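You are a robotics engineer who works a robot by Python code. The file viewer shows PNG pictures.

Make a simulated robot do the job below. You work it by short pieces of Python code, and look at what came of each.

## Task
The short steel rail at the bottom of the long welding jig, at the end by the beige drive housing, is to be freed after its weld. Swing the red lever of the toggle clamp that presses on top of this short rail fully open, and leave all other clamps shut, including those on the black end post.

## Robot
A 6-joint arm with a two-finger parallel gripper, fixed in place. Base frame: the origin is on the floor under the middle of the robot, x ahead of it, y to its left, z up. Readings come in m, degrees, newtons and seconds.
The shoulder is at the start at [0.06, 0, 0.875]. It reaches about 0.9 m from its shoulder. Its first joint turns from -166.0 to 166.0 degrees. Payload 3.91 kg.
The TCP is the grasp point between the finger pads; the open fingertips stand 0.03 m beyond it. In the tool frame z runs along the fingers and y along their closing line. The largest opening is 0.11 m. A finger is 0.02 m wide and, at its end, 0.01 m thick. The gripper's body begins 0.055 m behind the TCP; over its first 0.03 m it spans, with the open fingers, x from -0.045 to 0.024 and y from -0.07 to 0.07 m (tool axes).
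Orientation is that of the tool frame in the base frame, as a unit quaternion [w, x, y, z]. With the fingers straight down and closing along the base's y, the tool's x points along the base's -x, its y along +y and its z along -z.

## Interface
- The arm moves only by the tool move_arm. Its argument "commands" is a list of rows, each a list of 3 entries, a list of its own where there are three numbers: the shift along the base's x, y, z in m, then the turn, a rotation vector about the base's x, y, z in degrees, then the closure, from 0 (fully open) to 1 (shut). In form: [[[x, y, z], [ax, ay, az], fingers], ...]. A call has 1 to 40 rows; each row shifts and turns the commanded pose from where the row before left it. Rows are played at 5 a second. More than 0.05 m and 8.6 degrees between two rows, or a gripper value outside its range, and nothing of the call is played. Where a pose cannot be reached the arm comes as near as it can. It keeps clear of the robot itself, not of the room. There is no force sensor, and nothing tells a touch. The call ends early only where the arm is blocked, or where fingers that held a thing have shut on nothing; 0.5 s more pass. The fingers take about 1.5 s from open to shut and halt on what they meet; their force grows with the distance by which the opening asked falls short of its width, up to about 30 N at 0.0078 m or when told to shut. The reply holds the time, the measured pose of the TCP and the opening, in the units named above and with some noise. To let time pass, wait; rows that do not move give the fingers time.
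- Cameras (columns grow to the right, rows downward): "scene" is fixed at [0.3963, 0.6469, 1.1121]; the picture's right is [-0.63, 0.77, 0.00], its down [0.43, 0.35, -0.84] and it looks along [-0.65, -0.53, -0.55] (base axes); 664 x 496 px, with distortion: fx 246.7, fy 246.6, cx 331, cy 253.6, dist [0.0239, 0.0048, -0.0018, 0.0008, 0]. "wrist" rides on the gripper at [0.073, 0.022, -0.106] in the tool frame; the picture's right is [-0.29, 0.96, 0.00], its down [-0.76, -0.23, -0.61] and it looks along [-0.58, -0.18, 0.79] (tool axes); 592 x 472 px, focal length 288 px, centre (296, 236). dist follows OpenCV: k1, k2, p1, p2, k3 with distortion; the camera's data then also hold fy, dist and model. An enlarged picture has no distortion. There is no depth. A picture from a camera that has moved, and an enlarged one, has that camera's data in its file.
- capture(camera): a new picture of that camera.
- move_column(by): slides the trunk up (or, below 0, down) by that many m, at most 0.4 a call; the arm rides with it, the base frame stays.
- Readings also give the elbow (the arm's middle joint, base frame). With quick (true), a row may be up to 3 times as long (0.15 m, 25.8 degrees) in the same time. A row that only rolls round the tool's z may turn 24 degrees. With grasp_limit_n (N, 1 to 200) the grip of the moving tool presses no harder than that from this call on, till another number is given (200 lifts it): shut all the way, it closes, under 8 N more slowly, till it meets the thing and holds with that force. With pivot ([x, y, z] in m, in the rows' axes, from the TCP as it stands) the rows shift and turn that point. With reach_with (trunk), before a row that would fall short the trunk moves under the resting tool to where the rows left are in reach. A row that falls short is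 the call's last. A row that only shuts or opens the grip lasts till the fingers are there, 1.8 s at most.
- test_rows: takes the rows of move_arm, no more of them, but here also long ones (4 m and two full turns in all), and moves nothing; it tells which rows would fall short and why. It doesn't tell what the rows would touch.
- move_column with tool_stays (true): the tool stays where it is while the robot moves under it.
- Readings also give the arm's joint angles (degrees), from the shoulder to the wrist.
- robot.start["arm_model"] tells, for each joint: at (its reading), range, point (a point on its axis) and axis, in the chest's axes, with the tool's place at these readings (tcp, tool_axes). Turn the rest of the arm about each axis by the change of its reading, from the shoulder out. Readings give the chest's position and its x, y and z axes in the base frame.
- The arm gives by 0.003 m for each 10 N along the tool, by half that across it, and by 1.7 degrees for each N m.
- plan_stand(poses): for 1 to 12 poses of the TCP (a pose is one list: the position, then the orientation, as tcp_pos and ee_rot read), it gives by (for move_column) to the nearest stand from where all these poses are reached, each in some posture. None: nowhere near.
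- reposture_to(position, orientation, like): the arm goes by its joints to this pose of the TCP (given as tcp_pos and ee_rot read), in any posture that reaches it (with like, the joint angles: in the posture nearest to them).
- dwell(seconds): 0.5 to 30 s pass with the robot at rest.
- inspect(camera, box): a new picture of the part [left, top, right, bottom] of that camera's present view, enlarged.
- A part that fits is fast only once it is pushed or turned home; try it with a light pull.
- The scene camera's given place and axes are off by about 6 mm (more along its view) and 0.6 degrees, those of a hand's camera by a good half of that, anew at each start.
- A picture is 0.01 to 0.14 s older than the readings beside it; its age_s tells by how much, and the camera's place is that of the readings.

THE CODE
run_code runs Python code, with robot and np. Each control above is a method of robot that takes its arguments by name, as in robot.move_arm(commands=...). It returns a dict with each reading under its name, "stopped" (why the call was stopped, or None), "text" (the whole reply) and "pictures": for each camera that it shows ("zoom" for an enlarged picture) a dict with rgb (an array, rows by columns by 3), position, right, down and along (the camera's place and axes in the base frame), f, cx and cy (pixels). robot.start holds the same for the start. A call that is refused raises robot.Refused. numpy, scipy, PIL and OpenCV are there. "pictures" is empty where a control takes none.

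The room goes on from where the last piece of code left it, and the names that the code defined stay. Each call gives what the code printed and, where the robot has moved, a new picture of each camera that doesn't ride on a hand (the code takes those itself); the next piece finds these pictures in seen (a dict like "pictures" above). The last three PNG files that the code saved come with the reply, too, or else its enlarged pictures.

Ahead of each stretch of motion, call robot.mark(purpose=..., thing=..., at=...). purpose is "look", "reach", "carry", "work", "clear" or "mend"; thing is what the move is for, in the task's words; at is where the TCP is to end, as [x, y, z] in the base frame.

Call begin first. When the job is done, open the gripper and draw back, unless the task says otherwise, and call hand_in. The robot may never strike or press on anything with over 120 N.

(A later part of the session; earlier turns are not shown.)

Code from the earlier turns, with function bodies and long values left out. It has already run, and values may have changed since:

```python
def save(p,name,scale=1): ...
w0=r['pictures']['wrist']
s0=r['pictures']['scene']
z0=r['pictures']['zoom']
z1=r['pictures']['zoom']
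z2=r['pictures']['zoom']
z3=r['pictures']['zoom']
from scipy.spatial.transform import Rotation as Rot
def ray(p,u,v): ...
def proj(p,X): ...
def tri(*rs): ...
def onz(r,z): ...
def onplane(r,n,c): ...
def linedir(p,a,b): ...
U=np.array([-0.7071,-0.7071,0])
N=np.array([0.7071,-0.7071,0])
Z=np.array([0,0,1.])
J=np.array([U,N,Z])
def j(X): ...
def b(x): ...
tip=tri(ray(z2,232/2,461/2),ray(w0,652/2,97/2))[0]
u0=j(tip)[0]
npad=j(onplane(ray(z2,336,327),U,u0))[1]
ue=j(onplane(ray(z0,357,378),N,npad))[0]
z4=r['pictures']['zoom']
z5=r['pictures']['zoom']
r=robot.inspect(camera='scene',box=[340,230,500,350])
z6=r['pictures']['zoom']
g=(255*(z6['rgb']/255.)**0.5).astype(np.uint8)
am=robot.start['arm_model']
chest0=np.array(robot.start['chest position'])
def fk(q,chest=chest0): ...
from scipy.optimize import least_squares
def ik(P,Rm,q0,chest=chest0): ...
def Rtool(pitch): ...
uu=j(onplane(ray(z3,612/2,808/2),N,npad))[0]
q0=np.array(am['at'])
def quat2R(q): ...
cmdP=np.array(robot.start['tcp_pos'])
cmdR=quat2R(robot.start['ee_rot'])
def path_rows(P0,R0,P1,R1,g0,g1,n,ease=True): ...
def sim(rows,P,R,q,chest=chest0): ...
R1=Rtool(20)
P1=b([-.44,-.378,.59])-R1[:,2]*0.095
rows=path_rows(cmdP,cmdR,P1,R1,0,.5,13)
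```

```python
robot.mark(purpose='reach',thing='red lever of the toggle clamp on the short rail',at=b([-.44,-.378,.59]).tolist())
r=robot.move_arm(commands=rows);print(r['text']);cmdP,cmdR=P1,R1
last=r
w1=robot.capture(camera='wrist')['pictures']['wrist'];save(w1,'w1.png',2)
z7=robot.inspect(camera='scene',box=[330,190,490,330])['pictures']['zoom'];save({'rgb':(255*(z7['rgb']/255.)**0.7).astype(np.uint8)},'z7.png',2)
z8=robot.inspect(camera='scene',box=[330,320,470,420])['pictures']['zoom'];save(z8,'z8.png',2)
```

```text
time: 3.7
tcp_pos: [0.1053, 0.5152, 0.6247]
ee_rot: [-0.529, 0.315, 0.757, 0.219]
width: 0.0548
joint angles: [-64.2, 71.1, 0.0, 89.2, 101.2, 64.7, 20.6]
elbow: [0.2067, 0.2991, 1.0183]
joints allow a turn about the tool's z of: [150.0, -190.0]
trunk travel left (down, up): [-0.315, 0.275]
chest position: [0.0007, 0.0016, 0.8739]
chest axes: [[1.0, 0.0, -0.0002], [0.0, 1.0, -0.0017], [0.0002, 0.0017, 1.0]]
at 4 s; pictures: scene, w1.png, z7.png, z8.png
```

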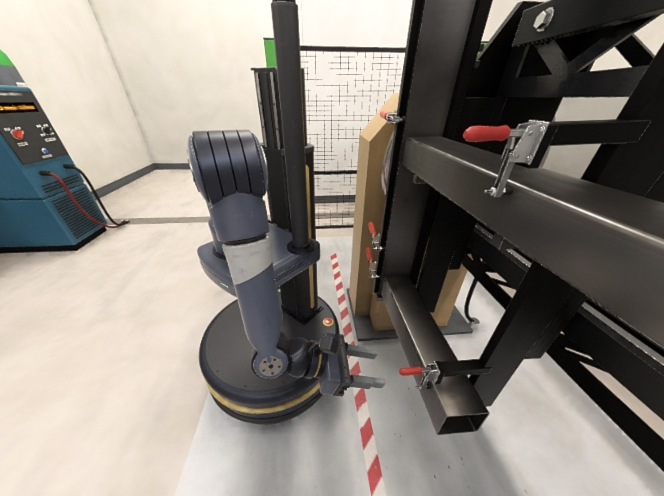

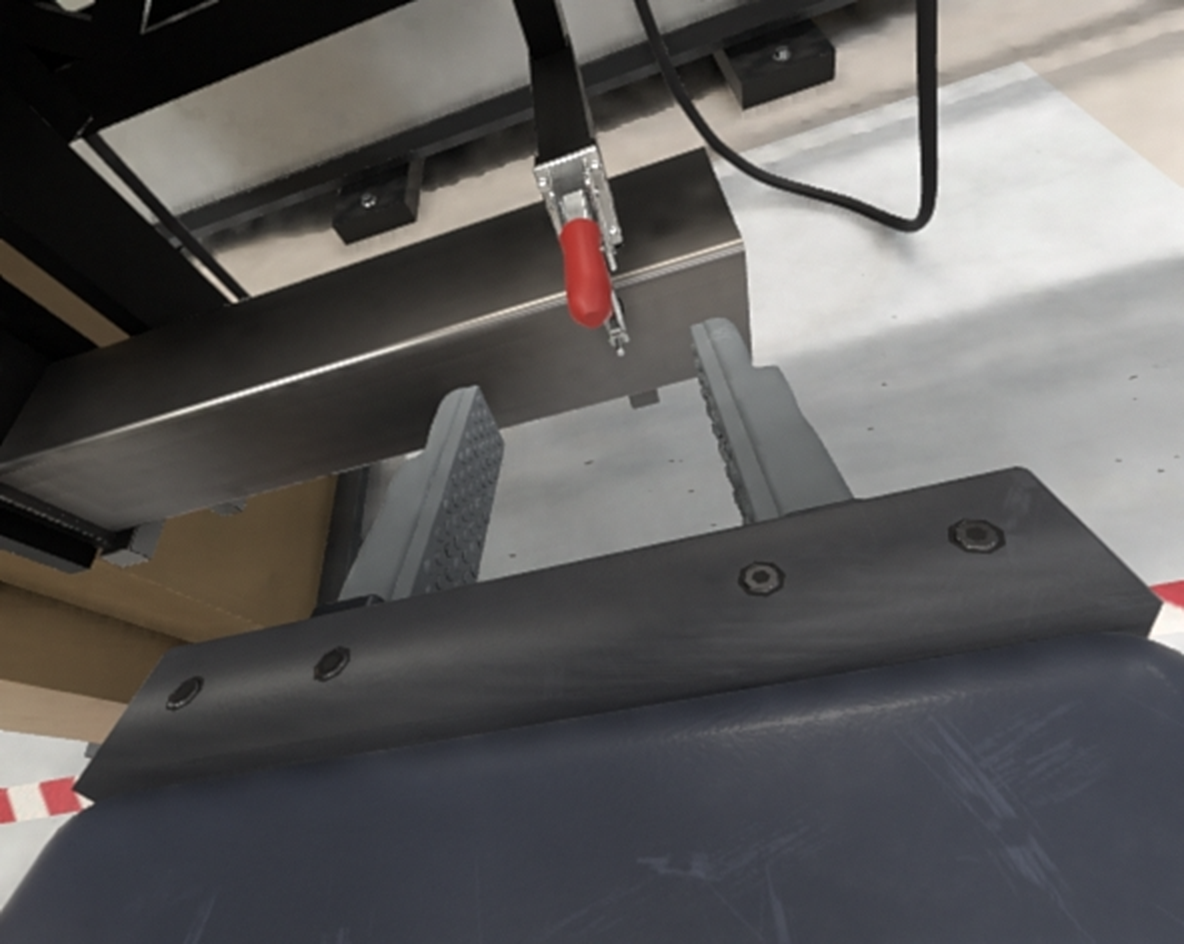

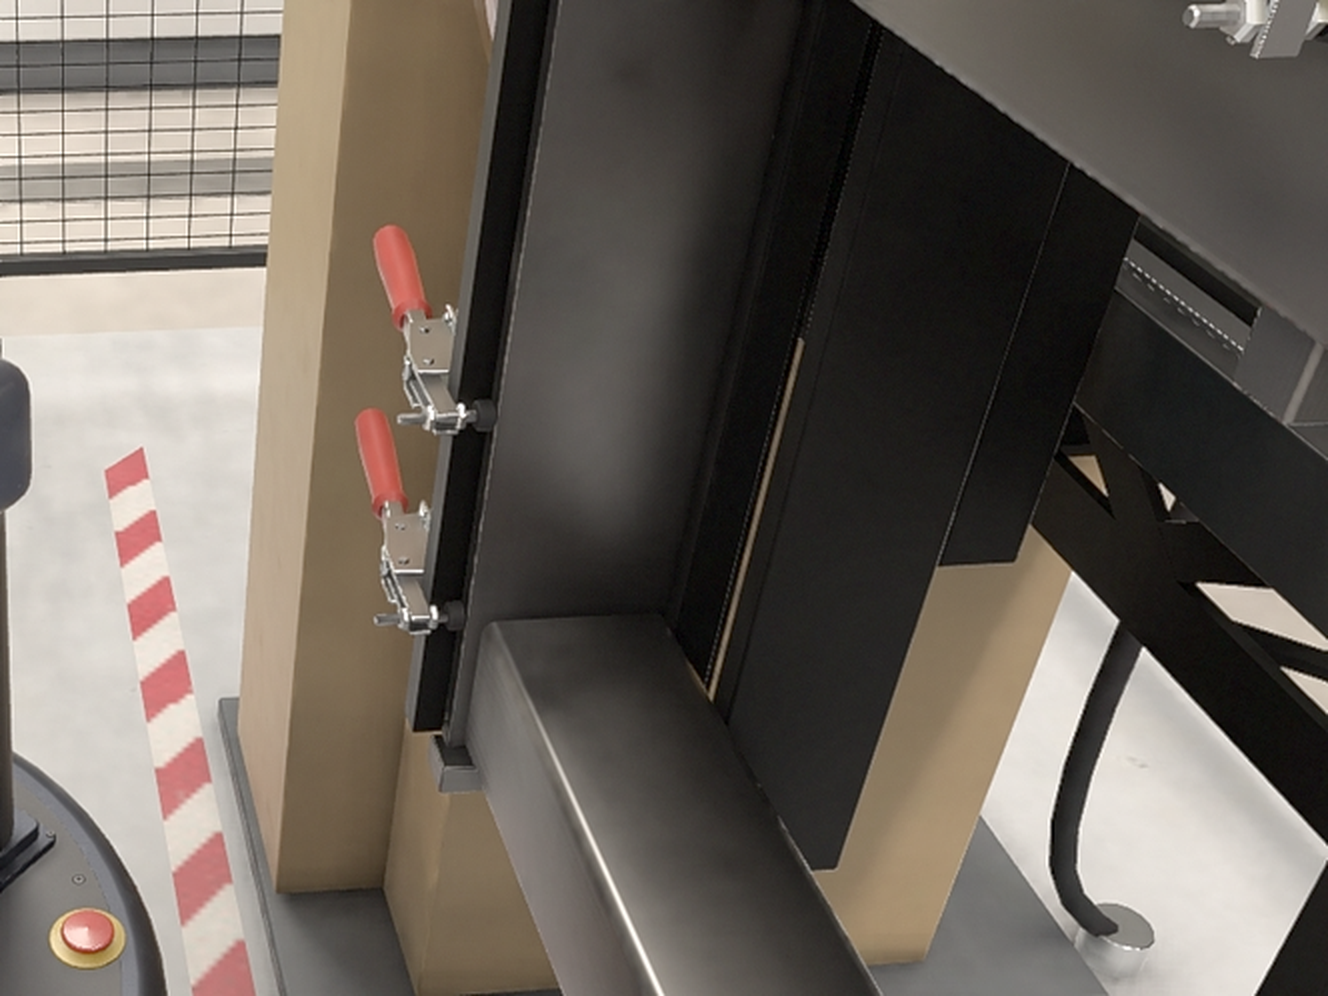

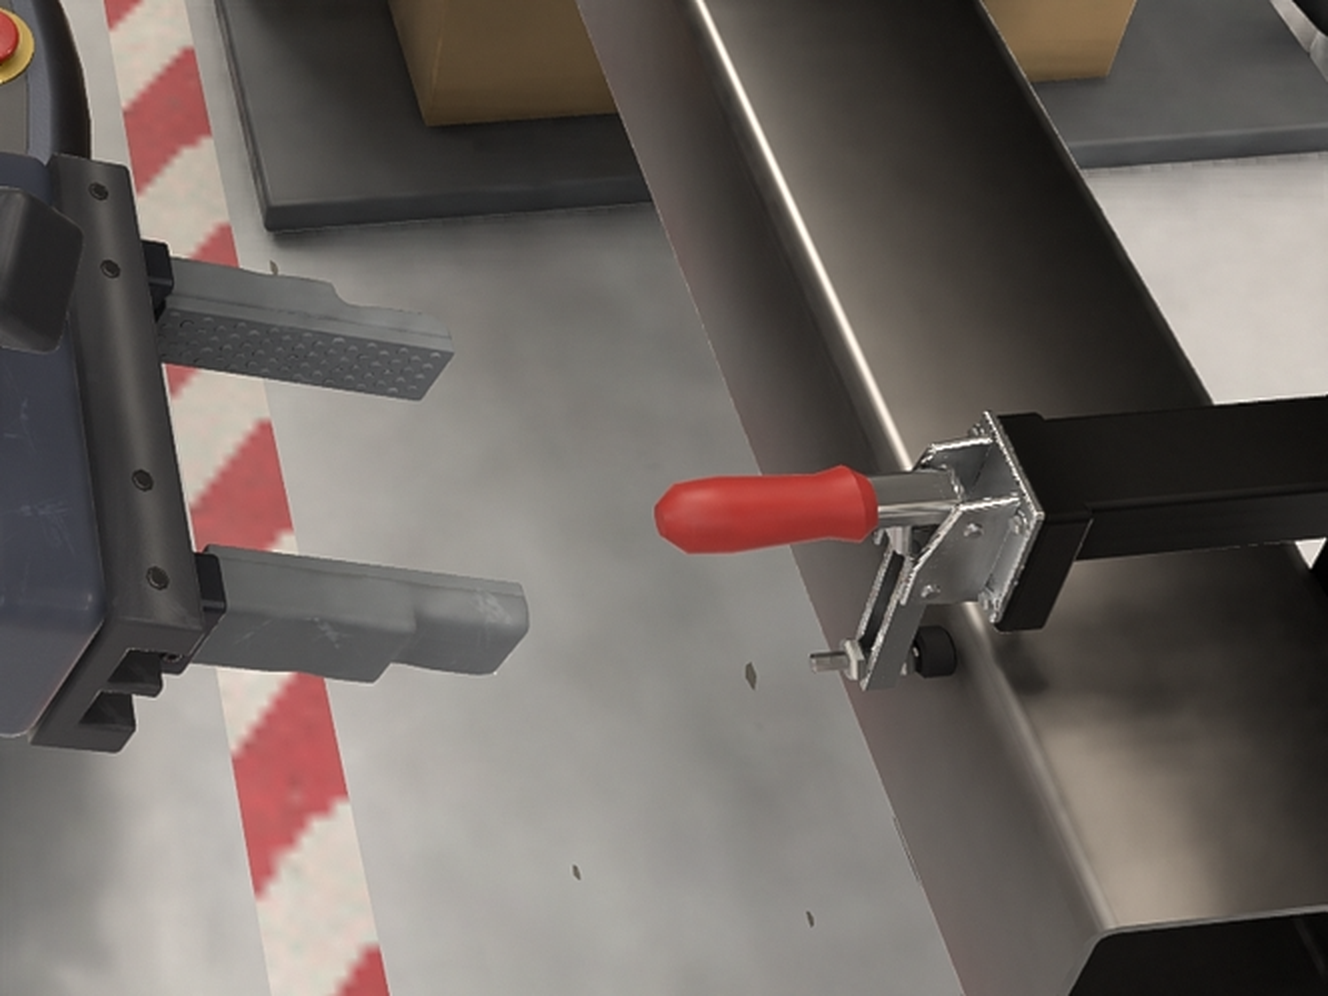

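```python
wz=robot.inspect(camera='wrist',box=[225,65,365,185])['pictures']['zoom'];save(wz,'wz.png',2)
print({k:v for k,v in wz.items() if k!='rgb'},wz['rgb'].shape)
print(j(last['tcp_pos']),j(cmdP))
Rm=quat2R(last['ee_rot']);Pm=np.array(last['tcp_pos'])
print(np.degrees(Rot.from_matrix(Rm@cmdR.T).as_rotvec()))
for sy in [-1,1]:
  for sx in [1,-1]:
    X=Pm+Rm@[sx*.01,sy*.0274,.03]
    print(sy,sx,proj(z8,X)*2,proj(w1,X)*2)
```

```text
{'position': array([0.1741, 0.4772, 0.7254]), 'right': array([ 0.7464,  0.6072, -0.2724]), 'down': array([ 0.4269, -0.7507, -0.5041]), 'along': array([-0.5106,  0.26  , -0.8196]), 'f': 1131.0, 'cx': 299.9, 'cy': 672.6, 'age_s': 0.039} (472, 592, 3)
[-0.4388 -0.2898  0.6247] [-0.44   -0.2887  0.6225]
[-0.1737 -0.0354 -0.1177]
-1 1 [487.8882 340.0321] [477.729 369.565]
-1 -1 [450.6774 390.9476] [506.3419 430.912 ]
1 1 [555.5169 565.7569] [684.3824 311.7987]
1 -1 [513.7396 616.876 ] [699.0204 381.466 ]
at 4 s; pictures: wz.png
```

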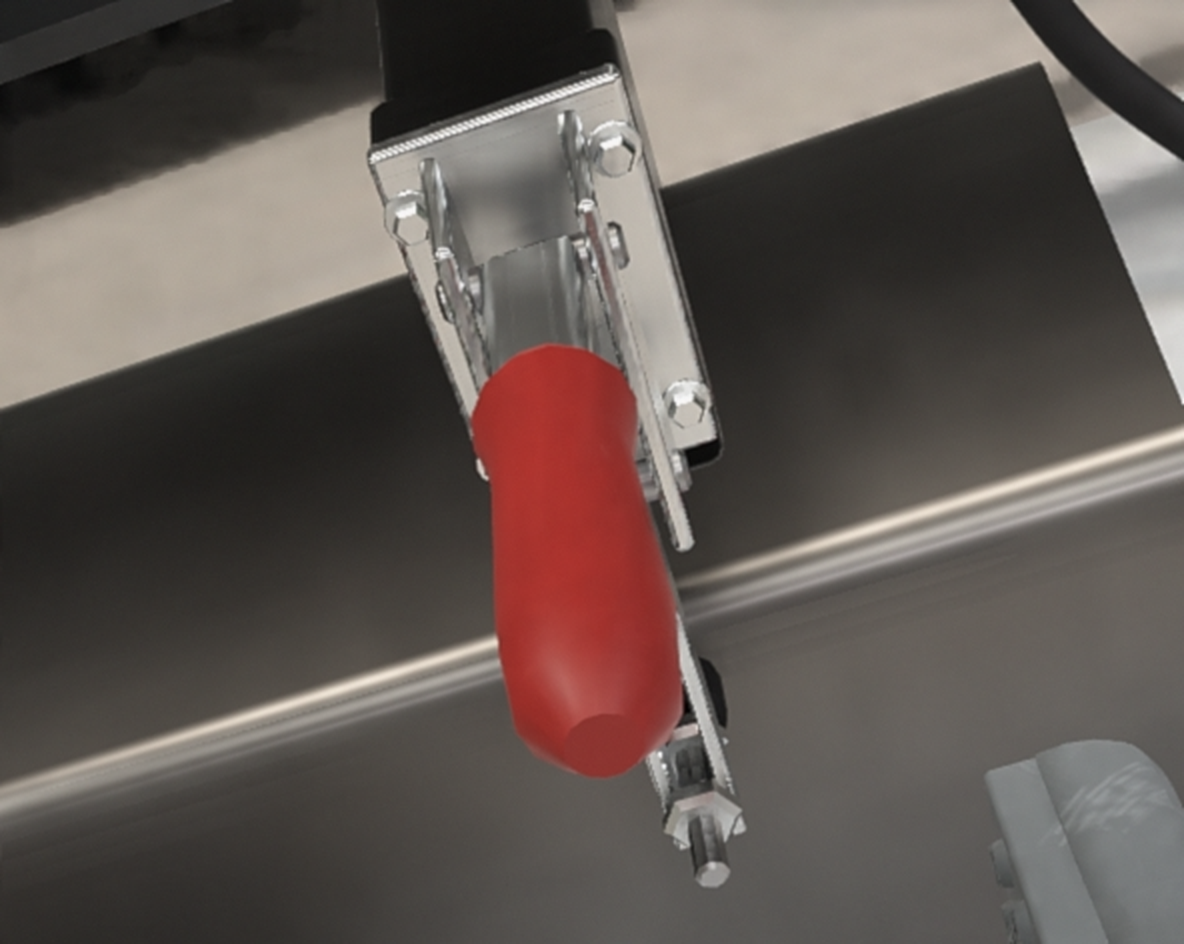

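```python
Ps,Rs=np.array(robot.start['tcp_pos']),quat2R(robot.start['ee_rot'])
def adj(p,dx,R=np.eye(3)):
    q=dict(p);Rr=Rot.from_rotvec(R@dx[3:]).as_matrix()
    q['position']=p['position']+R@dx[:3]
    for k in ['right','down','along']: q[k]=Rr@p[k]
    return q
feat={'tip':[('z2',232,461),('wz',603,745),('w0',652,99)],
 'pin':[('z2',700,478),('wz',622,245)],
 'pin2':[('z2',638,569),('wz',686,468)],
 'spindle':[('z2',461,675),('wz',712,874)],
 'ptn':[('z2',800,455),('wz',614,74)],
 'ptf':[('z2',722,298),('wz',371,160)],
 'bolt_t':[('z2',763,467),('wz',617,158)],
 'bolt_b':[('z2',716,580),('wz',688,408)],
 'cheek_n':[('z2',684,440),('wz',586,207)],
 'cheek_f':[('z2',640,352),('wz',443,254)],
 'cheek_nb':[('z2',597,584),('wz',684,545)],
 'rail_back':[('z0',1006,728),('wz',1043,63)],
}
fing=[('z8',1,-1,1,453,352),('z8',1,-1,-1,420,400),('z8',1,1,1,520,583),('w1',1,-1,1,479,386),('w1',1,-1,-1,503,440),('wz',1,1,1,987,773),
('w0',0,-1,1,383,413),('w0',0,-1,-1,415,466),('w0',0,1,1,805,295),('w0',0,1,-1,808,360)]
base={'z0':z0,'z2':z2,'z8':z8,'w0':w0,'w1':w1,'wz':wz}
names=list(feat)
X0=[tri(*[ray(base[c],u/2,v/2) for c,u,v in feat[k]])[0] for k in names]
def cams(x):
    return {k:(adj(p,x[:6]) if k[0]=='z' else adj(p,x[6:12],Rs if k=='w0' else Rm)) for k,p in base.items()}
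def res(x):
    C=cams(x);out=[x[:3]/.006,x[3:6]/np.radians(.6),x[6:9]/.003,x[9:12]/np.radians(.35),(x[12:15]-[.01,0,.03])/[.002,.001,.001]]
    for i,k in enumerate(names):
        for c,u,v in feat[k]:
            out.append((proj(C[c],x[15+3*i:18+3*i])*2-[u,v])/3)
    for c,t,sy,sx,u,v in fing:
        P,R,w=(Pm,Rm,.0274) if t else (Ps,Rs,.055)
        out.append((proj(C[c],P+R@[sx*x[12],sy*(w+x[13]),x[14]])*2-[u,v])/(6 if c=='wz' else 3))
    return np.concatenate(out)
sol=least_squares(res,np.r_[np.zeros(12),.01,0,.03,np.ravel(X0)],x_scale=.001)
x=sol.x;print(sol.cost,x[:3],np.degrees(x[3:6]),x[6:9],np.degrees(x[9:12]),x[12:15])
F={k:j(x[15+3*i:18+3*i]) for i,k in enumerate(names)}
for i,k in enumerate(names): print(k,F[k],j(X0[i]))
print(sol.fun.round(1))
cal=x.copy()
C=cams(x)
print(j(linedir(C['z0'],(148,0),(322,441))),j(linedir(C['z0'],(305,22),(504,364))),j(linedir(C['wz'],(0,408/2),(1043/2,63/2))))
```

```text
48.23695239707034 [-0.0006  0.0028 -0.0009] [ 0.1971  0.5885 -0.0408] [-0.0003 -0.0001  0.0018] [0.0609 0.2093 0.1055] [0.0084 0.0006 0.03  ]
tip [-0.4376 -0.3665  0.5907] [-0.4395 -0.3631  0.5906]
pin [-0.4468 -0.4387  0.5902] [-0.449  -0.4292  0.5934]
pin2 [-0.4468 -0.4343  0.5656] [-0.4492 -0.4247  0.5694]
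spindle [-0.4368 -0.4184  0.5194] [-0.4398 -0.4085  0.5249]
ptn [-0.4503 -0.4507  0.6009] [-0.4524 -0.4411  0.6035]
ptf [-0.4237 -0.4504  0.6008] [-0.4266 -0.4404  0.604 ]
bolt_t [-0.4483 -0.4472  0.5944] [-0.4505 -0.4377  0.5974]
bolt_b [-0.4484 -0.4472  0.5636] [-0.4507 -0.4373  0.5673]
cheek_n [-0.4446 -0.4354  0.5973] [-0.4469 -0.426   0.6004]
cheek_f [-0.4296 -0.4349  0.5976] [-0.4323 -0.4251  0.601 ]
cheek_nb [-0.4446 -0.4301  0.5588] [-0.4472 -0.4203  0.563 ]
rail_back [-0.507  -0.5509  0.5288] [-0.5085 -0.5402  0.5313]
[-0.1  0.5 -0.1  0.3  1.  -0.1 -0.1 -0.   0.6  0.2  0.6  0.3 -0.8  0.6
  0.  -0.3  0.5  0.1 -0.4 -2.1 -0.8 -0.1  0.3 -0.2 -0.1 -0.2  0.5 -0.4
 -0.2  0.  -0.1  0.1  0.   0.1 -0.4  0.2  0.1  0.  -0.   0.   0.  -0.1
  0.3 -0.2 -0.1  0.1 -0.3  0.2  0.1 -0.1  0.5 -0.3 -0.1  0.  -0.1  0.
  0.   0.1 -0.4  0.2  0.1  0.3 -0.9  0.4  0.2  0.   0.3  0.6 -1.5 -0.2
  0.4 -0.2 -2.  -0.1 -2.9  0.3 -3.7  1.4  3.8  0.3  1.6 -0.9  5.  -0.2
  3.4]
[ 1.     -0.0001  0.    ] [1.     0.0017 0.    ] [ 1.     -0.0057  0.    ]
at 4 s; pictures: none, as the robot has not moved
```

```python
def rd(n=6):
    L=[robot.capture(camera='wrist') for _ in range(n)]
    P=np.array([l['tcp_pos'] for l in L]);Q=np.mean([l['ee_rot'] for l in L],0)
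    return P.mean(0),quat2R(Q),np.mean([l['width'] for l in L]),P.std(0)
P,R,w,sd=rd();print(j(P),w,sd)
piv=np.array([-.4375,-.438,.5905]);rad=.058;off=.012
def pose(th,pitch):
    a=np.radians(th);c=b(piv+rad*np.array([0,np.cos(a),np.sin(a)]));R=Rtool(pitch)
    return c-off*R[:,2],R
def pit(th): return 20+th*50/90
Pg,Rg=pose(0,20)
rows=path_rows(P,cmdR,Pg,Rg,.5,.62,5)
def arc(ths):
    out=[]
    for a,c in zip(ths[:-1],ths[1:]):
        Pa,Ra=pose(a,pit(a));Pc,Rc=pose(c,pit(c))
        out.append([(Pc-Pa).tolist(),np.degrees(Rot.from_matrix(Rc@Ra.T).as_rotvec()).tolist(),1.0])
    return out
allr=rows+arc(np.arange(0,101,10))
sim(allr,P,cmdR,np.array(last['joint angles']))
print(robot.test_rows(commands=allr)['text'])
```

```text
Traceback (most recent call last):
  File "code10", line 6, in <module>
    P,R,w,sd=rd();print(j(P),w,sd)
             ~~^^
  File "code10", line 4, in rd
    P=np.array([l['tcp_pos'] for l in L]);Q=np.mean([l['ee_rot'] for l in L],0)
                ~^^^^^^^^^^^
KeyError: 'tcp_pos'
at 4 s; pictures: none, as the robot has not moved
```

```python
L=[robot.capture(camera='wrist')['pictures']['wrist']['position'] for _ in range(5)]
print(np.array(L))
camoff=Rs.T@(w0['position']-Ps);print(camoff,Rm.T@(w1['position']-Pm))
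P=Pm.copy()
piv=np.array([-.4375,-.438,.5905]);rad=.058;off=.012
def pose(th,pitch):
    a=np.radians(th);c=b(piv+rad*np.array([0,np.cos(a),np.sin(a)]));R=Rtool(pitch)
    return c-off*R[:,2],R
def pit(th): return 20+th*50/90
Pg,Rg=pose(0,20)
rows=path_rows(P,cmdR,Pg,Rg,.5,.62,5)
def arc(ths):
    out=[]
    for a,c in zip(ths[:-1],ths[1:]):
        Pa,Ra=pose(a,pit(a));Pc,Rc=pose(c,pit(c))
        out.append([(Pc-Pa).tolist(),np.degrees(Rot.from_matrix(Rc@Ra.T).as_rotvec()).tolist(),1.0])
    return out
allr=rows+arc(np.arange(0,101,10))
sim(allr,P,cmdR,np.array(last['joint angles']))
print(robot.test_rows(commands=allr)['text'])
```

```text
[[0.1741 0.4772 0.7254]
 [0.1741 0.4772 0.7254]
 [0.1741 0.4772 0.7254]
 [0.1741 0.4772 0.7254]
 [0.1741 0.4772 0.7254]]
[ 0.0735  0.0227 -0.105 ] [ 0.0686  0.0218 -0.1056]
[-0.4386 -0.3018  0.6201] [-66.  72.   0.  88. 103.  64.  21.] 0.0 wrist [-0.4386 -0.1092  0.6903] cam [-0.4606 -0.2272  0.725 ] 0.0
[-0.4383 -0.3195  0.6134] [-68.  73.   0.  86. 105.  63.  21.] 0.0 wrist [-0.4383 -0.1269  0.6836] cam [-0.4603 -0.2449  0.7182] 0.0
[-0.438  -0.3391  0.6059] [-71.  75.   0.  84. 107.  62.  22.] 0.0 wrist [-0.438  -0.1464  0.6761] cam [-0.46   -0.2644  0.7108] 0.0
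[-0.4377 -0.3567  0.5992] [-73.  76.   0.  82. 108.  61.  23.] 0.0 wrist [-0.4377 -0.1641  0.6693] cam [-0.4597 -0.2821  0.704 ] 0.0
[-0.4375 -0.3687  0.5946] [-74.  77.   0.  80. 109.  60.  23.] 0.0 wrist [-0.4375 -0.1761  0.6648] cam [-0.4595 -0.2941  0.6995] 0.0
[-0.4375 -0.37    0.6057] [-75.  73.   0.  82. 106.  54.  27.] 0.0 wrist [-0.4375 -0.1851  0.6942] cam [-0.4595 -0.3059  0.7173] 5.6
[-0.4375 -0.3732  0.6165] [-76.  69.   0.  83. 101.  48.  33.] 0.0 wrist [-0.4375 -0.1977  0.7225] cam [-0.4595 -0.3202  0.7338] 5.6
[-0.4375 -0.3781  0.6267] [-78.  66.   0.  83.  95.  42.  41.] 0.0 wrist [-0.4375 -0.2137  0.7491] cam [-0.4595 -0.3367  0.7485] 5.6
[-0.4375 -0.3847  0.6358] [-80.  63.   0.  81.  86.  37.  51.] 0.0 wrist [-0.4375 -0.2329  0.7736] cam [-0.4595 -0.3552  0.7611] 5.6
[-0.4375 -0.3926  0.6438] [-82.  61.   0.  79.  74.  34.  65.] 0.0 wrist [-0.4375 -0.2549  0.7957] cam [-0.4595 -0.3755  0.7714] 5.6
[-0.4375 -0.4018  0.6504] [-84.  60.   0.  76.  59.  32.  81.] 0.0 wrist [-0.4375 -0.2794  0.8148] cam [-0.4595 -0.3971  0.779 ] 5.6
[-0.4375 -0.412   0.6553] [-86.  60.   0.  73.  44.  34.  97.] 0.0 wrist [-0.4375 -0.3061  0.8308] cam [-0.4595 -0.4197  0.7837] 5.6
[-0.4375 -0.4227  0.6584] [-89.  61.   0.  68.  31.  37. 111.] 0.0 wrist [-0.4375 -0.3343  0.8434] cam [-0.4595 -0.4429  0.7856] 5.6
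[-0.4375 -0.4339  0.6598] [-91.  62.   0.  63.  21.  42. 122.] 0.0 wrist [-0.4375 -0.3638  0.8524] cam [-0.4595 -0.4662  0.7844] 5.6
[-0.4375 -0.4451  0.6592] [-93.  65.   0.  56.  13.  49. 130.] 0.0 wrist [-0.4375 -0.394   0.8578] cam [-0.4595 -0.4893  0.7801] 5.6
every row is in reach
at 4 s; pictures: scene
```

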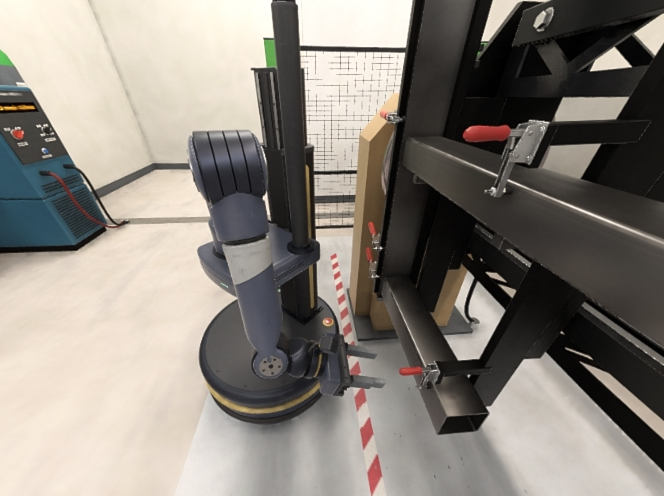

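```python
def camR(p): return np.array([p['right'],p['down'],p['along']]).T
Rtc=Rs.T@camR(w0)
def tool_from_cam(p):
    R=camR(p)@Rtc.T; R=Rot.from_matrix(R).as_matrix(); return p['position']-R@camoff,R
Pm,Rm=tool_from_cam(w1);print(j(Pm),j(cmdP),j(last['tcp_pos']),np.degrees(Rot.from_matrix(Rm@cmdR.T).as_rotvec()))
CA=np.array(last['chest axes']).T
print('fk',j(CA@fk(last['joint angles'],np.zeros(3))[0]+last['chest position']))
sol=least_squares(res,np.r_[np.zeros(12),.01,0,.03,np.ravel(X0)],x_scale=.001)
x=sol.x;print(sol.cost,x[:3],np.degrees(x[3:6]),x[6:9],np.degrees(x[9:12]),x[12:15])
F={k:j(x[15+3*i:18+3*i]) for i,k in enumerate(names)}
for i,k in enumerate(names): print(k,F[k],j(X0[i]))
print(sol.fun.round(1));cal=x.copy()
```

```text
[-0.4374 -0.2876  0.6203] [-0.44   -0.2887  0.6225] [-0.4388 -0.2898  0.6247] [-0.1559 -0.0141  0.2111]
fk [-0.4395 -0.2875  0.6236]
10.623699207387856 [ 0.0012  0.0029 -0.0012] [0.245  0.6126 0.3362] [-0.0024 -0.001   0.0005] [ 0.0801  0.2739 -0.1036] [0.0092 0.001  0.0304]
tip [-0.4371 -0.3643  0.5896] [-0.4395 -0.3631  0.5906]
pin [-0.4461 -0.4365  0.5891] [-0.449  -0.4292  0.5934]
pin2 [-0.4462 -0.4321  0.5645] [-0.4492 -0.4247  0.5694]
spindle [-0.4364 -0.416   0.5186] [-0.4398 -0.4085  0.5249]
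ptn [-0.4495 -0.4485  0.5997] [-0.4524 -0.4411  0.6035]
ptf [-0.423  -0.4481  0.5997] [-0.4266 -0.4404  0.604 ]
bolt_t [-0.4476 -0.445   0.5933] [-0.4505 -0.4377  0.5974]
bolt_b [-0.4477 -0.445   0.5626] [-0.4507 -0.4373  0.5673]
cheek_n [-0.4439 -0.4332  0.5962] [-0.4469 -0.426   0.6004]
cheek_f [-0.4289 -0.4326  0.5965] [-0.4323 -0.4251  0.601 ]
cheek_nb [-0.444  -0.4279  0.5578] [-0.4472 -0.4203  0.563 ]
rail_back [-0.5062 -0.5488  0.5281] [-0.5085 -0.5402  0.5313]
[ 0.2  0.5 -0.2  0.4  1.   0.6 -0.8 -0.3  0.2  0.2  0.8 -0.3 -0.4  1.
  0.4 -0.1 -0.   0.6 -0.3 -3.  -1.1 -0.1  0.3 -0.2 -0.1 -0.2  0.4 -0.3
 -0.1  0.1 -0.2  0.2  0.1  0.1 -0.3  0.2  0.1 -0.   0.1 -0.1 -0.  -0.1
  0.3 -0.2 -0.1  0.1 -0.3  0.2  0.1 -0.1  0.4 -0.2 -0.1  0.  -0.1  0.
  0.   0.2 -0.4  0.3  0.2  0.2 -0.5  0.2  0.1  0.2 -0.  -0.2 -0.5  0.
  0.6 -0.4 -0.1  0.4  0.4 -0.4  0.4  0.4 -0.5  0.3 -0.7 -0.4  0.2  0.4
  1.1]
at 4 s; pictures: none, as the robot has not moved
```

```python
piv=j(cmdP)+np.array([-.4368,-.4365,.5893])-j(Pm);print(piv)
Pg,Rg=pose(0,20)
rows=path_rows(cmdP,cmdR,Pg,Rg,.5,.65,5)
robot.mark(purpose='reach',thing='red lever of the toggle clamp on the short rail',at=Pg.tolist())
last=robot.move_arm(commands=rows);print(last['text']);cmdP,cmdR=Pg,Rg
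print(j(last['tcp_pos']),j(cmdP))
w2=robot.capture(camera='wrist')['pictures']['wrist'];save(w2,'w2.png',2)
z9=robot.inspect(camera='scene',box=[360,325,470,410])['pictures']['zoom'];save(z9,'z9.png',2)
```

```text
[-0.4394 -0.4376  0.5915]
time: 5.3
tcp_pos: [0.0486, 0.5702, 0.5964]
ee_rot: [-0.528, 0.312, 0.758, 0.22]
width: 0.0378
joint angles: [-73.9, 76.5, 0.0, 80.5, 108.9, 60.4, 22.9]
elbow: [0.156, 0.3336, 0.9896]
joints allow a turn about the tool's z of: [150.0, -190.0]
trunk travel left (down, up): [-0.315, 0.275]
chest position: [0.0005, 0.0017, 0.8739]
chest axes: [[1.0, 0.0, 0.0], [0.0, 1.0, -0.0019], [0.0, 0.0019, 1.0]]
[-0.4376 -0.3688  0.5964] [-0.4394 -0.3684  0.5956]
at 5 s; pictures: scene, w2.png, z9.png
```

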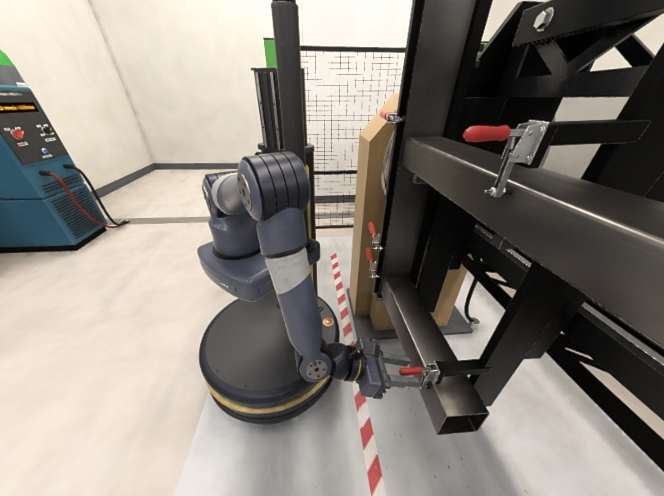

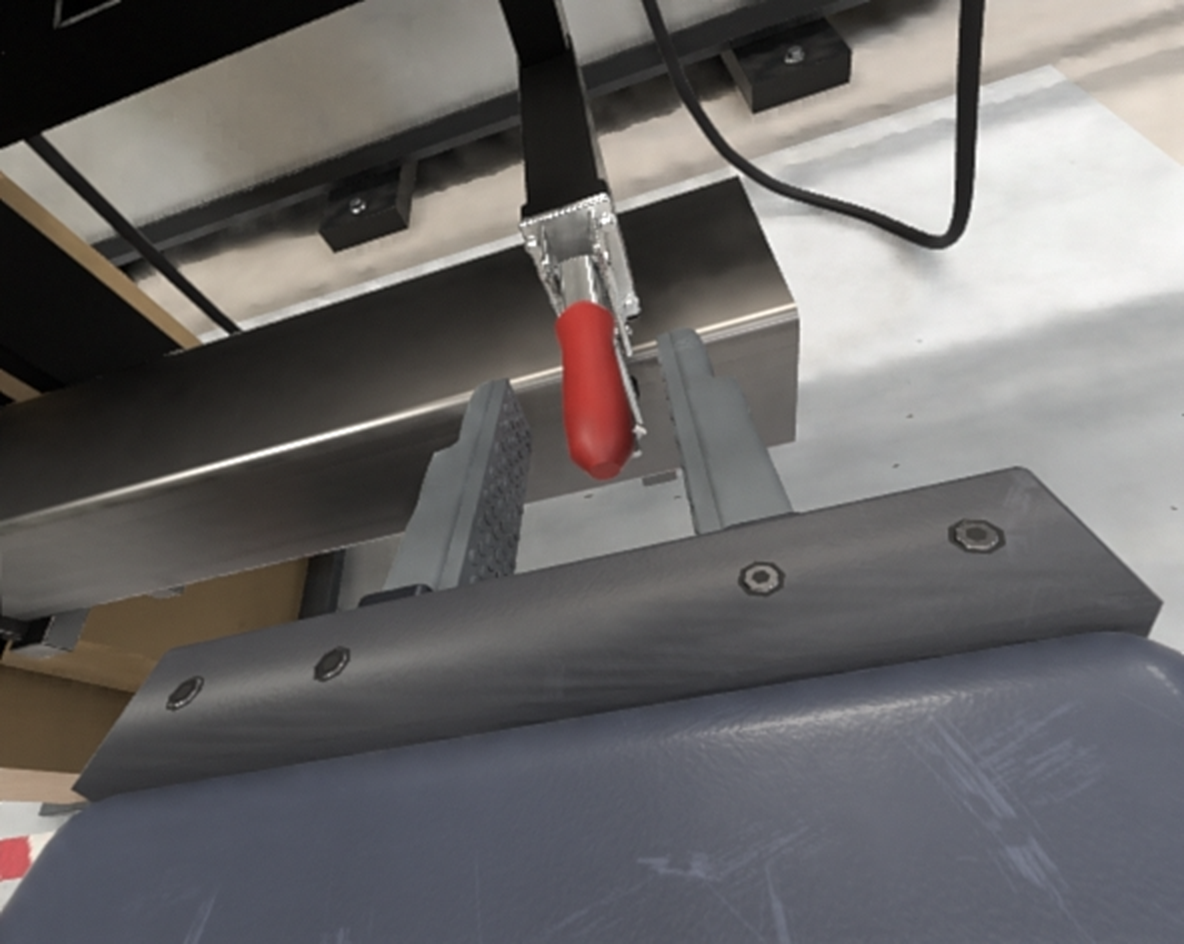

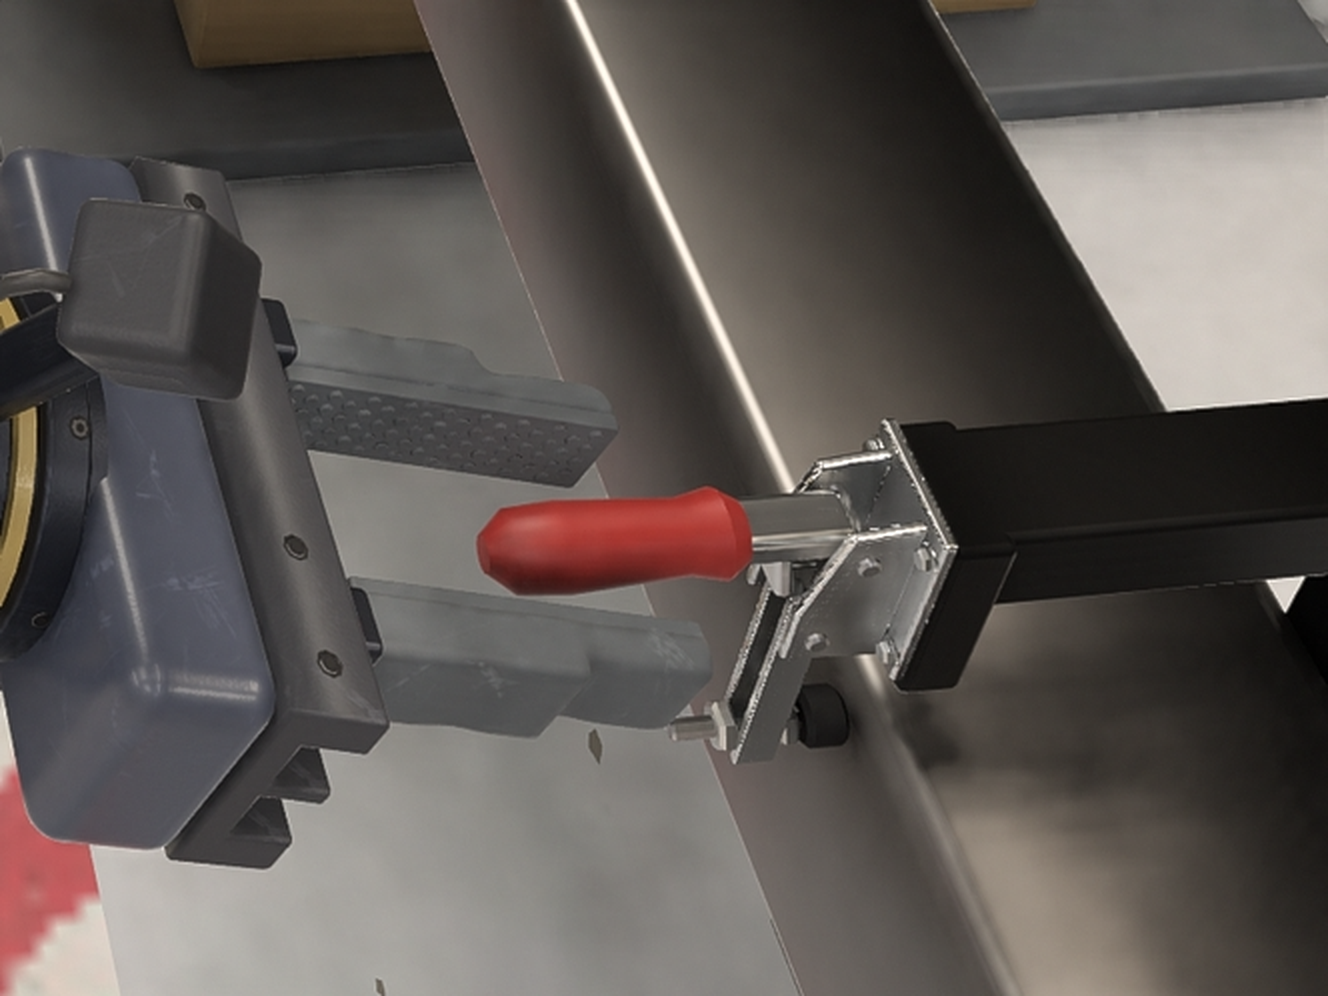

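```python
robot.mark(purpose='work',thing='red lever of the toggle clamp on the short rail',at=pose(45,pit(45))[0].tolist())
rows=[[[0,0,0],[0,0,0],1.0]]+arc([0,3,8,14,21,29,37,45])
last=robot.move_arm(commands=rows);print(last['text']);cmdP,cmdR=pose(45,pit(45))
def rep():
    print('meas',j(last['tcp_pos']),'cmd',j(cmdP),'fk',j(np.array(last['chest axes']).T@fk(last['joint angles'],np.zeros(3))[0]+last['chest position']),'rot',j(np.degrees(Rot.from_matrix(quat2R(last['ee_rot'])@cmdR.T).as_rotvec())))
rep()
w3=robot.inspect(camera='wrist',box=[190,90,410,290])['pictures']['zoom'];save(w3,'w3.png',2)
z10=robot.inspect(camera='scene',box=[360,320,470,405])['pictures']['zoom'];save(z10,'z10.png',2)
```

```text
time: 7.7
tcp_pos: [0.0387, 0.5829, 0.6393]
ee_rot: [-0.353, 0.355, 0.853, 0.146]
width: 0.016
joint angles: [-80.4, 62.1, 0.0, 80.8, 80.2, 35.6, 57.3]
elbow: [0.1114, 0.3043, 1.0716]
joints allow a turn about the tool's z of: [110.0, -230.0]
trunk travel left (down, up): [-0.315, 0.275]
chest position: [0.0005, 0.0014, 0.874]
chest axes: [[1.0, -0.0001, 0.0], [0.0001, 1.0, -0.0016], [0.0, 0.0016, 1.0]]
meas [-0.4395 -0.3848  0.6393] cmd [-0.4394 -0.3881  0.641 ] fk [-0.44   -0.3834  0.6398] rot [ 0.0741 -0.0892 -0.1551]
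at 8 s; pictures: scene, w3.png, z10.png
```

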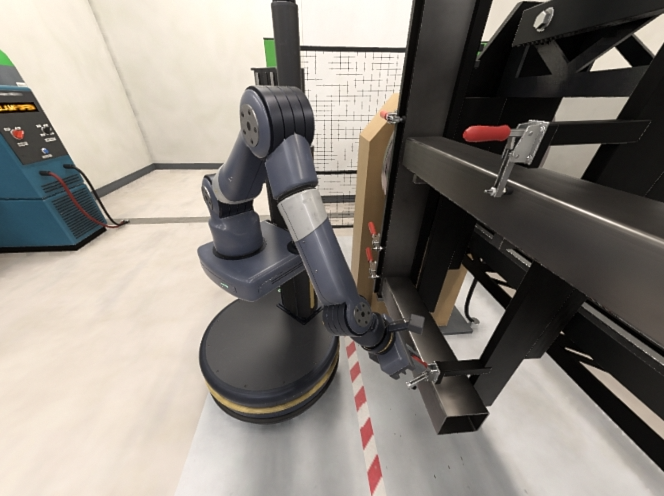

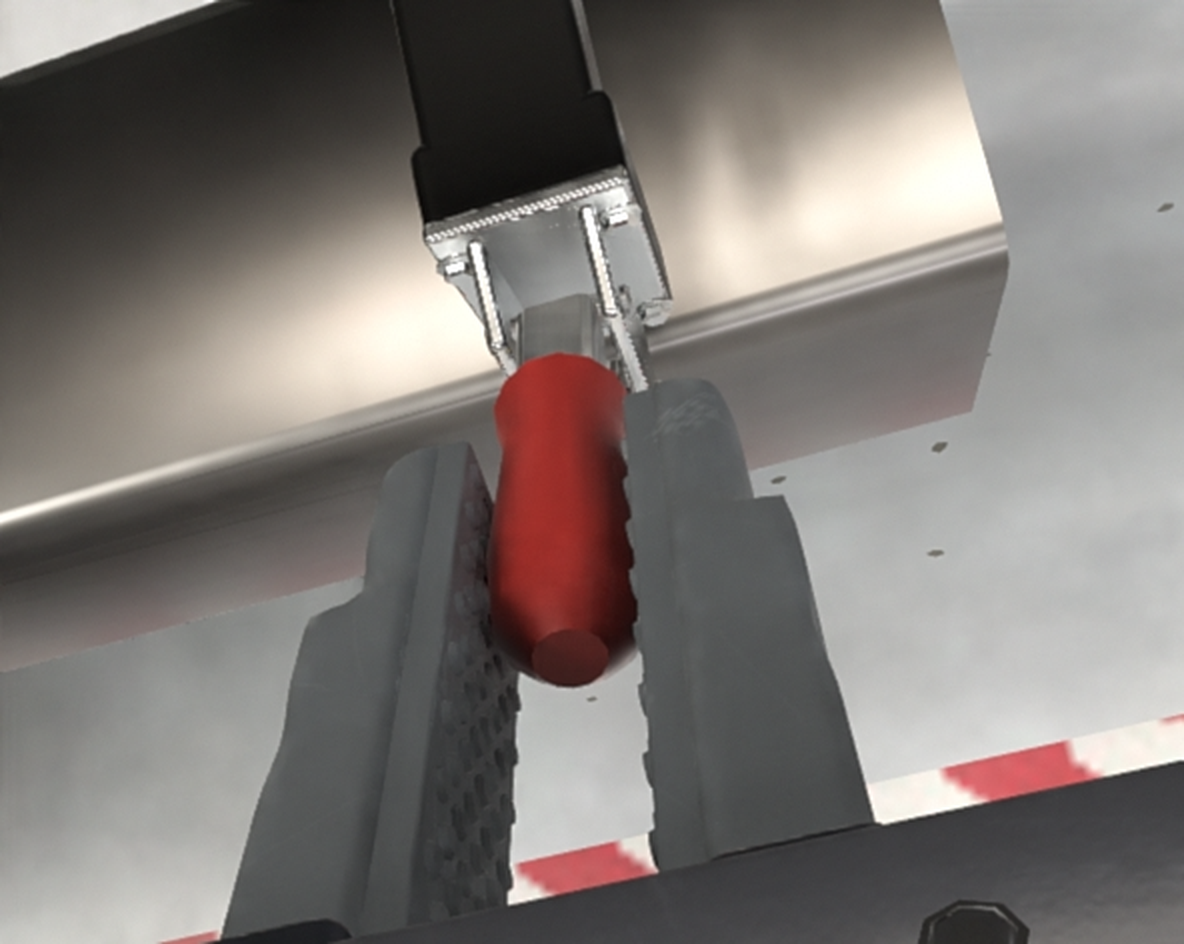

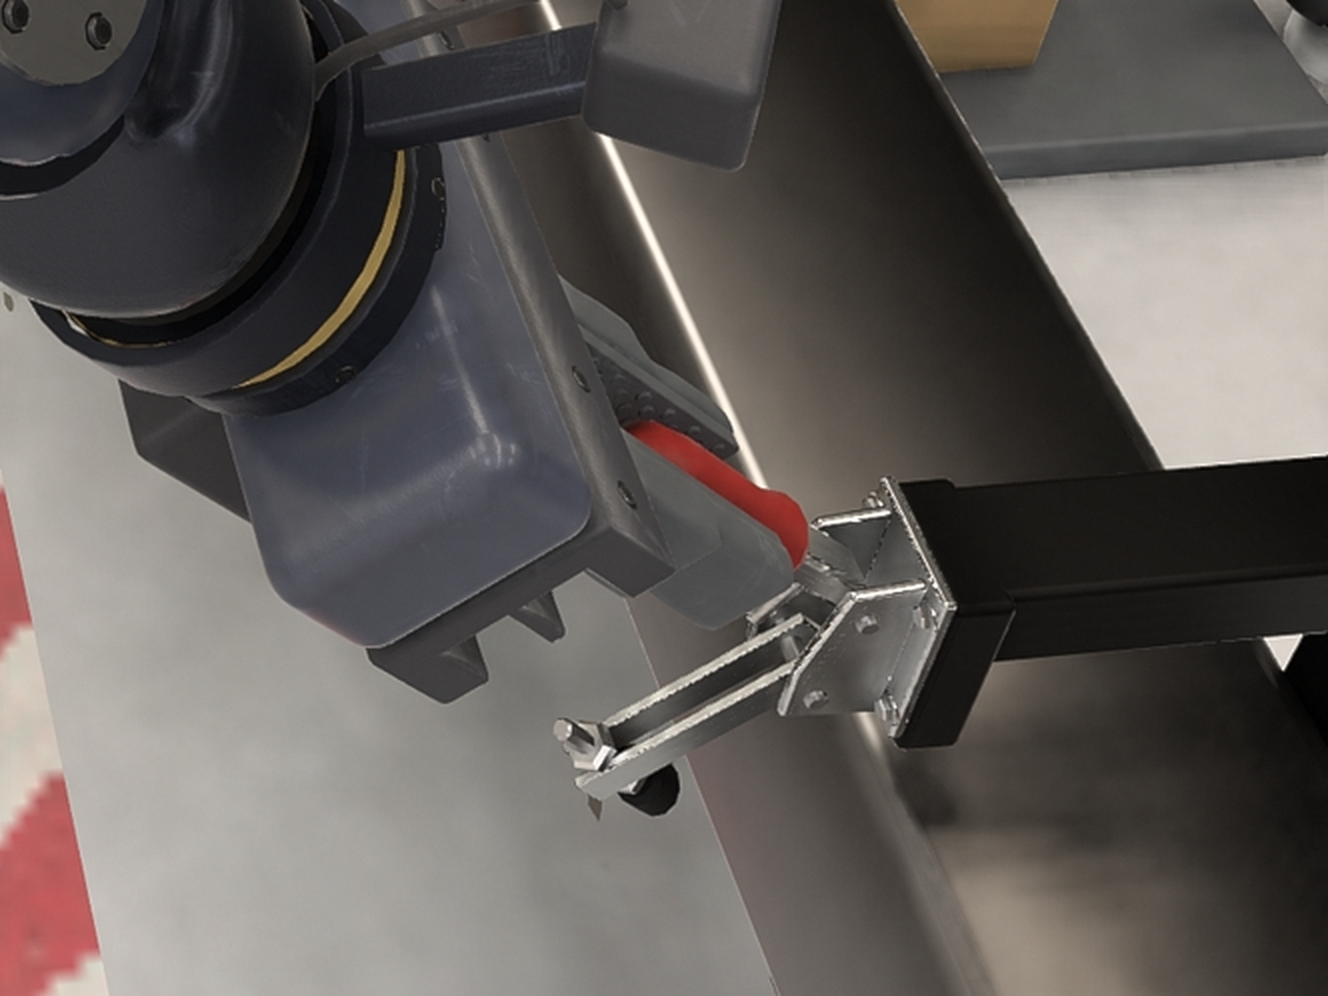

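```python
def armang(z,u,v):
    X=j(onplane(ray(adj(z,cal[:6]),u/2,v/2),U,F['spindle'][0]));d=X-F['pin2'];d0=F['spindle']-F['pin2']
    return np.degrees(np.arctan2(d[2],d[1])-np.arctan2(d0[2],d0[1])),np.hypot(d[1],d[2]),np.hypot(d0[1],d0[2])
def levang(w,tipuv,ptn,ptf):
    P,R=tool_from_cam(w);c=adj(w,cal[6:12],R)
    def f(d):
        cc=adj(c,np.r_[d,0,0,0])
        return np.r_[(proj(cc,b(F['ptn']))*2-ptn)/2,(proj(cc,b(F['ptf']))*2-ptf)/2,d/.002]
    d=least_squares(f,np.zeros(3),x_scale=.001).x;cc=adj(c,np.r_[d,0,0,0])
    X=onplane(ray(cc,tipuv[0]/2,tipuv[1]/2),U,F['tip'][0])
    Lv=np.linalg.norm((F['tip']-F['pin'])[1:])
    def tp(t): return b([F['tip'][0],F['pin'][1]+Lv*np.cos(t),F['pin'][2]+Lv*np.sin(t)])
    s=least_squares(lambda t:proj(cc,tp(t[0]))*2-tipuv,[.8])
    return np.degrees(s.x[0]),s.fun,'tcp',j(P+d),'tip in tool',R.T@(tp(s.x[0])-P-d)
print(armang(z10,562,730))
print(levang(w3,(570,658),(622,173),(426,236)))
print(levang(w2,(603,469),(608,197),(521,221)))
```

```text
(np.float64(45.554810005938165), np.float64(0.048080762390796894), np.float64(0.04862200017830919))
(np.float64(41.592721392716115), array([ 3.4637, -1.3673]), 'tcp', array([-0.437 , -0.3833,  0.6375]), 'tip in tool', array([-0.0009,  0.0001, -0.0003]))
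(np.float64(-0.31005127011337646), array([ 4.2809, -2.059 ]), 'tcp', array([-0.4344, -0.3658,  0.5929]), 'tip in tool', array([-0.0044,  0.0027,  0.    ]))
at 8 s; pictures: none, as the robot has not moved
```

```python
def swing(ths):
    global last,cmdP,cmdR,wq,zq
    robot.mark(purpose='work',thing='red lever of the toggle clamp on the short rail',at=pose(ths[-1],pit(ths[-1]))[0].tolist())
    last=robot.move_arm(commands=arc(ths));print(last['text']);cmdP,cmdR=pose(ths[-1],pit(ths[-1]))
    rep()
    wq=robot.inspect(camera='wrist',box=[190,90,410,290])['pictures']['zoom'];save(wq,'wq.png',2)
    zq=robot.inspect(camera='scene',box=[360,320,470,405])['pictures']['zoom'];save(zq,'zq.png',2)
swing([45,51,57,62])
```

```text
time: 8.8
tcp_pos: [0.0274, 0.5937, 0.6527]
ee_rot: [-0.281, 0.365, 0.88, 0.116]
width: 0.016
joint angles: [-84.3, 59.9, 0.0, 76.1, 56.1, 32.6, 83.8]
elbow: [0.0886, 0.296, 1.0823]
joints allow a turn about the tool's z of: [90.0, -250.0]
trunk travel left (down, up): [-0.315, 0.275]
chest position: [0.0006, 0.0015, 0.8739]
chest axes: [[1.0, 0.0, -0.0001], [0.0, 1.0, -0.0016], [0.0001, 0.0016, 1.0]]
meas [-0.4392 -0.4004  0.6527] cmd [-0.4394 -0.4034  0.6525] fk [-0.4394 -0.4     0.6531] rot [ 0.1601 -0.0556 -0.0369]
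at 9 s; pictures: scene, wq.png, zq.png
```

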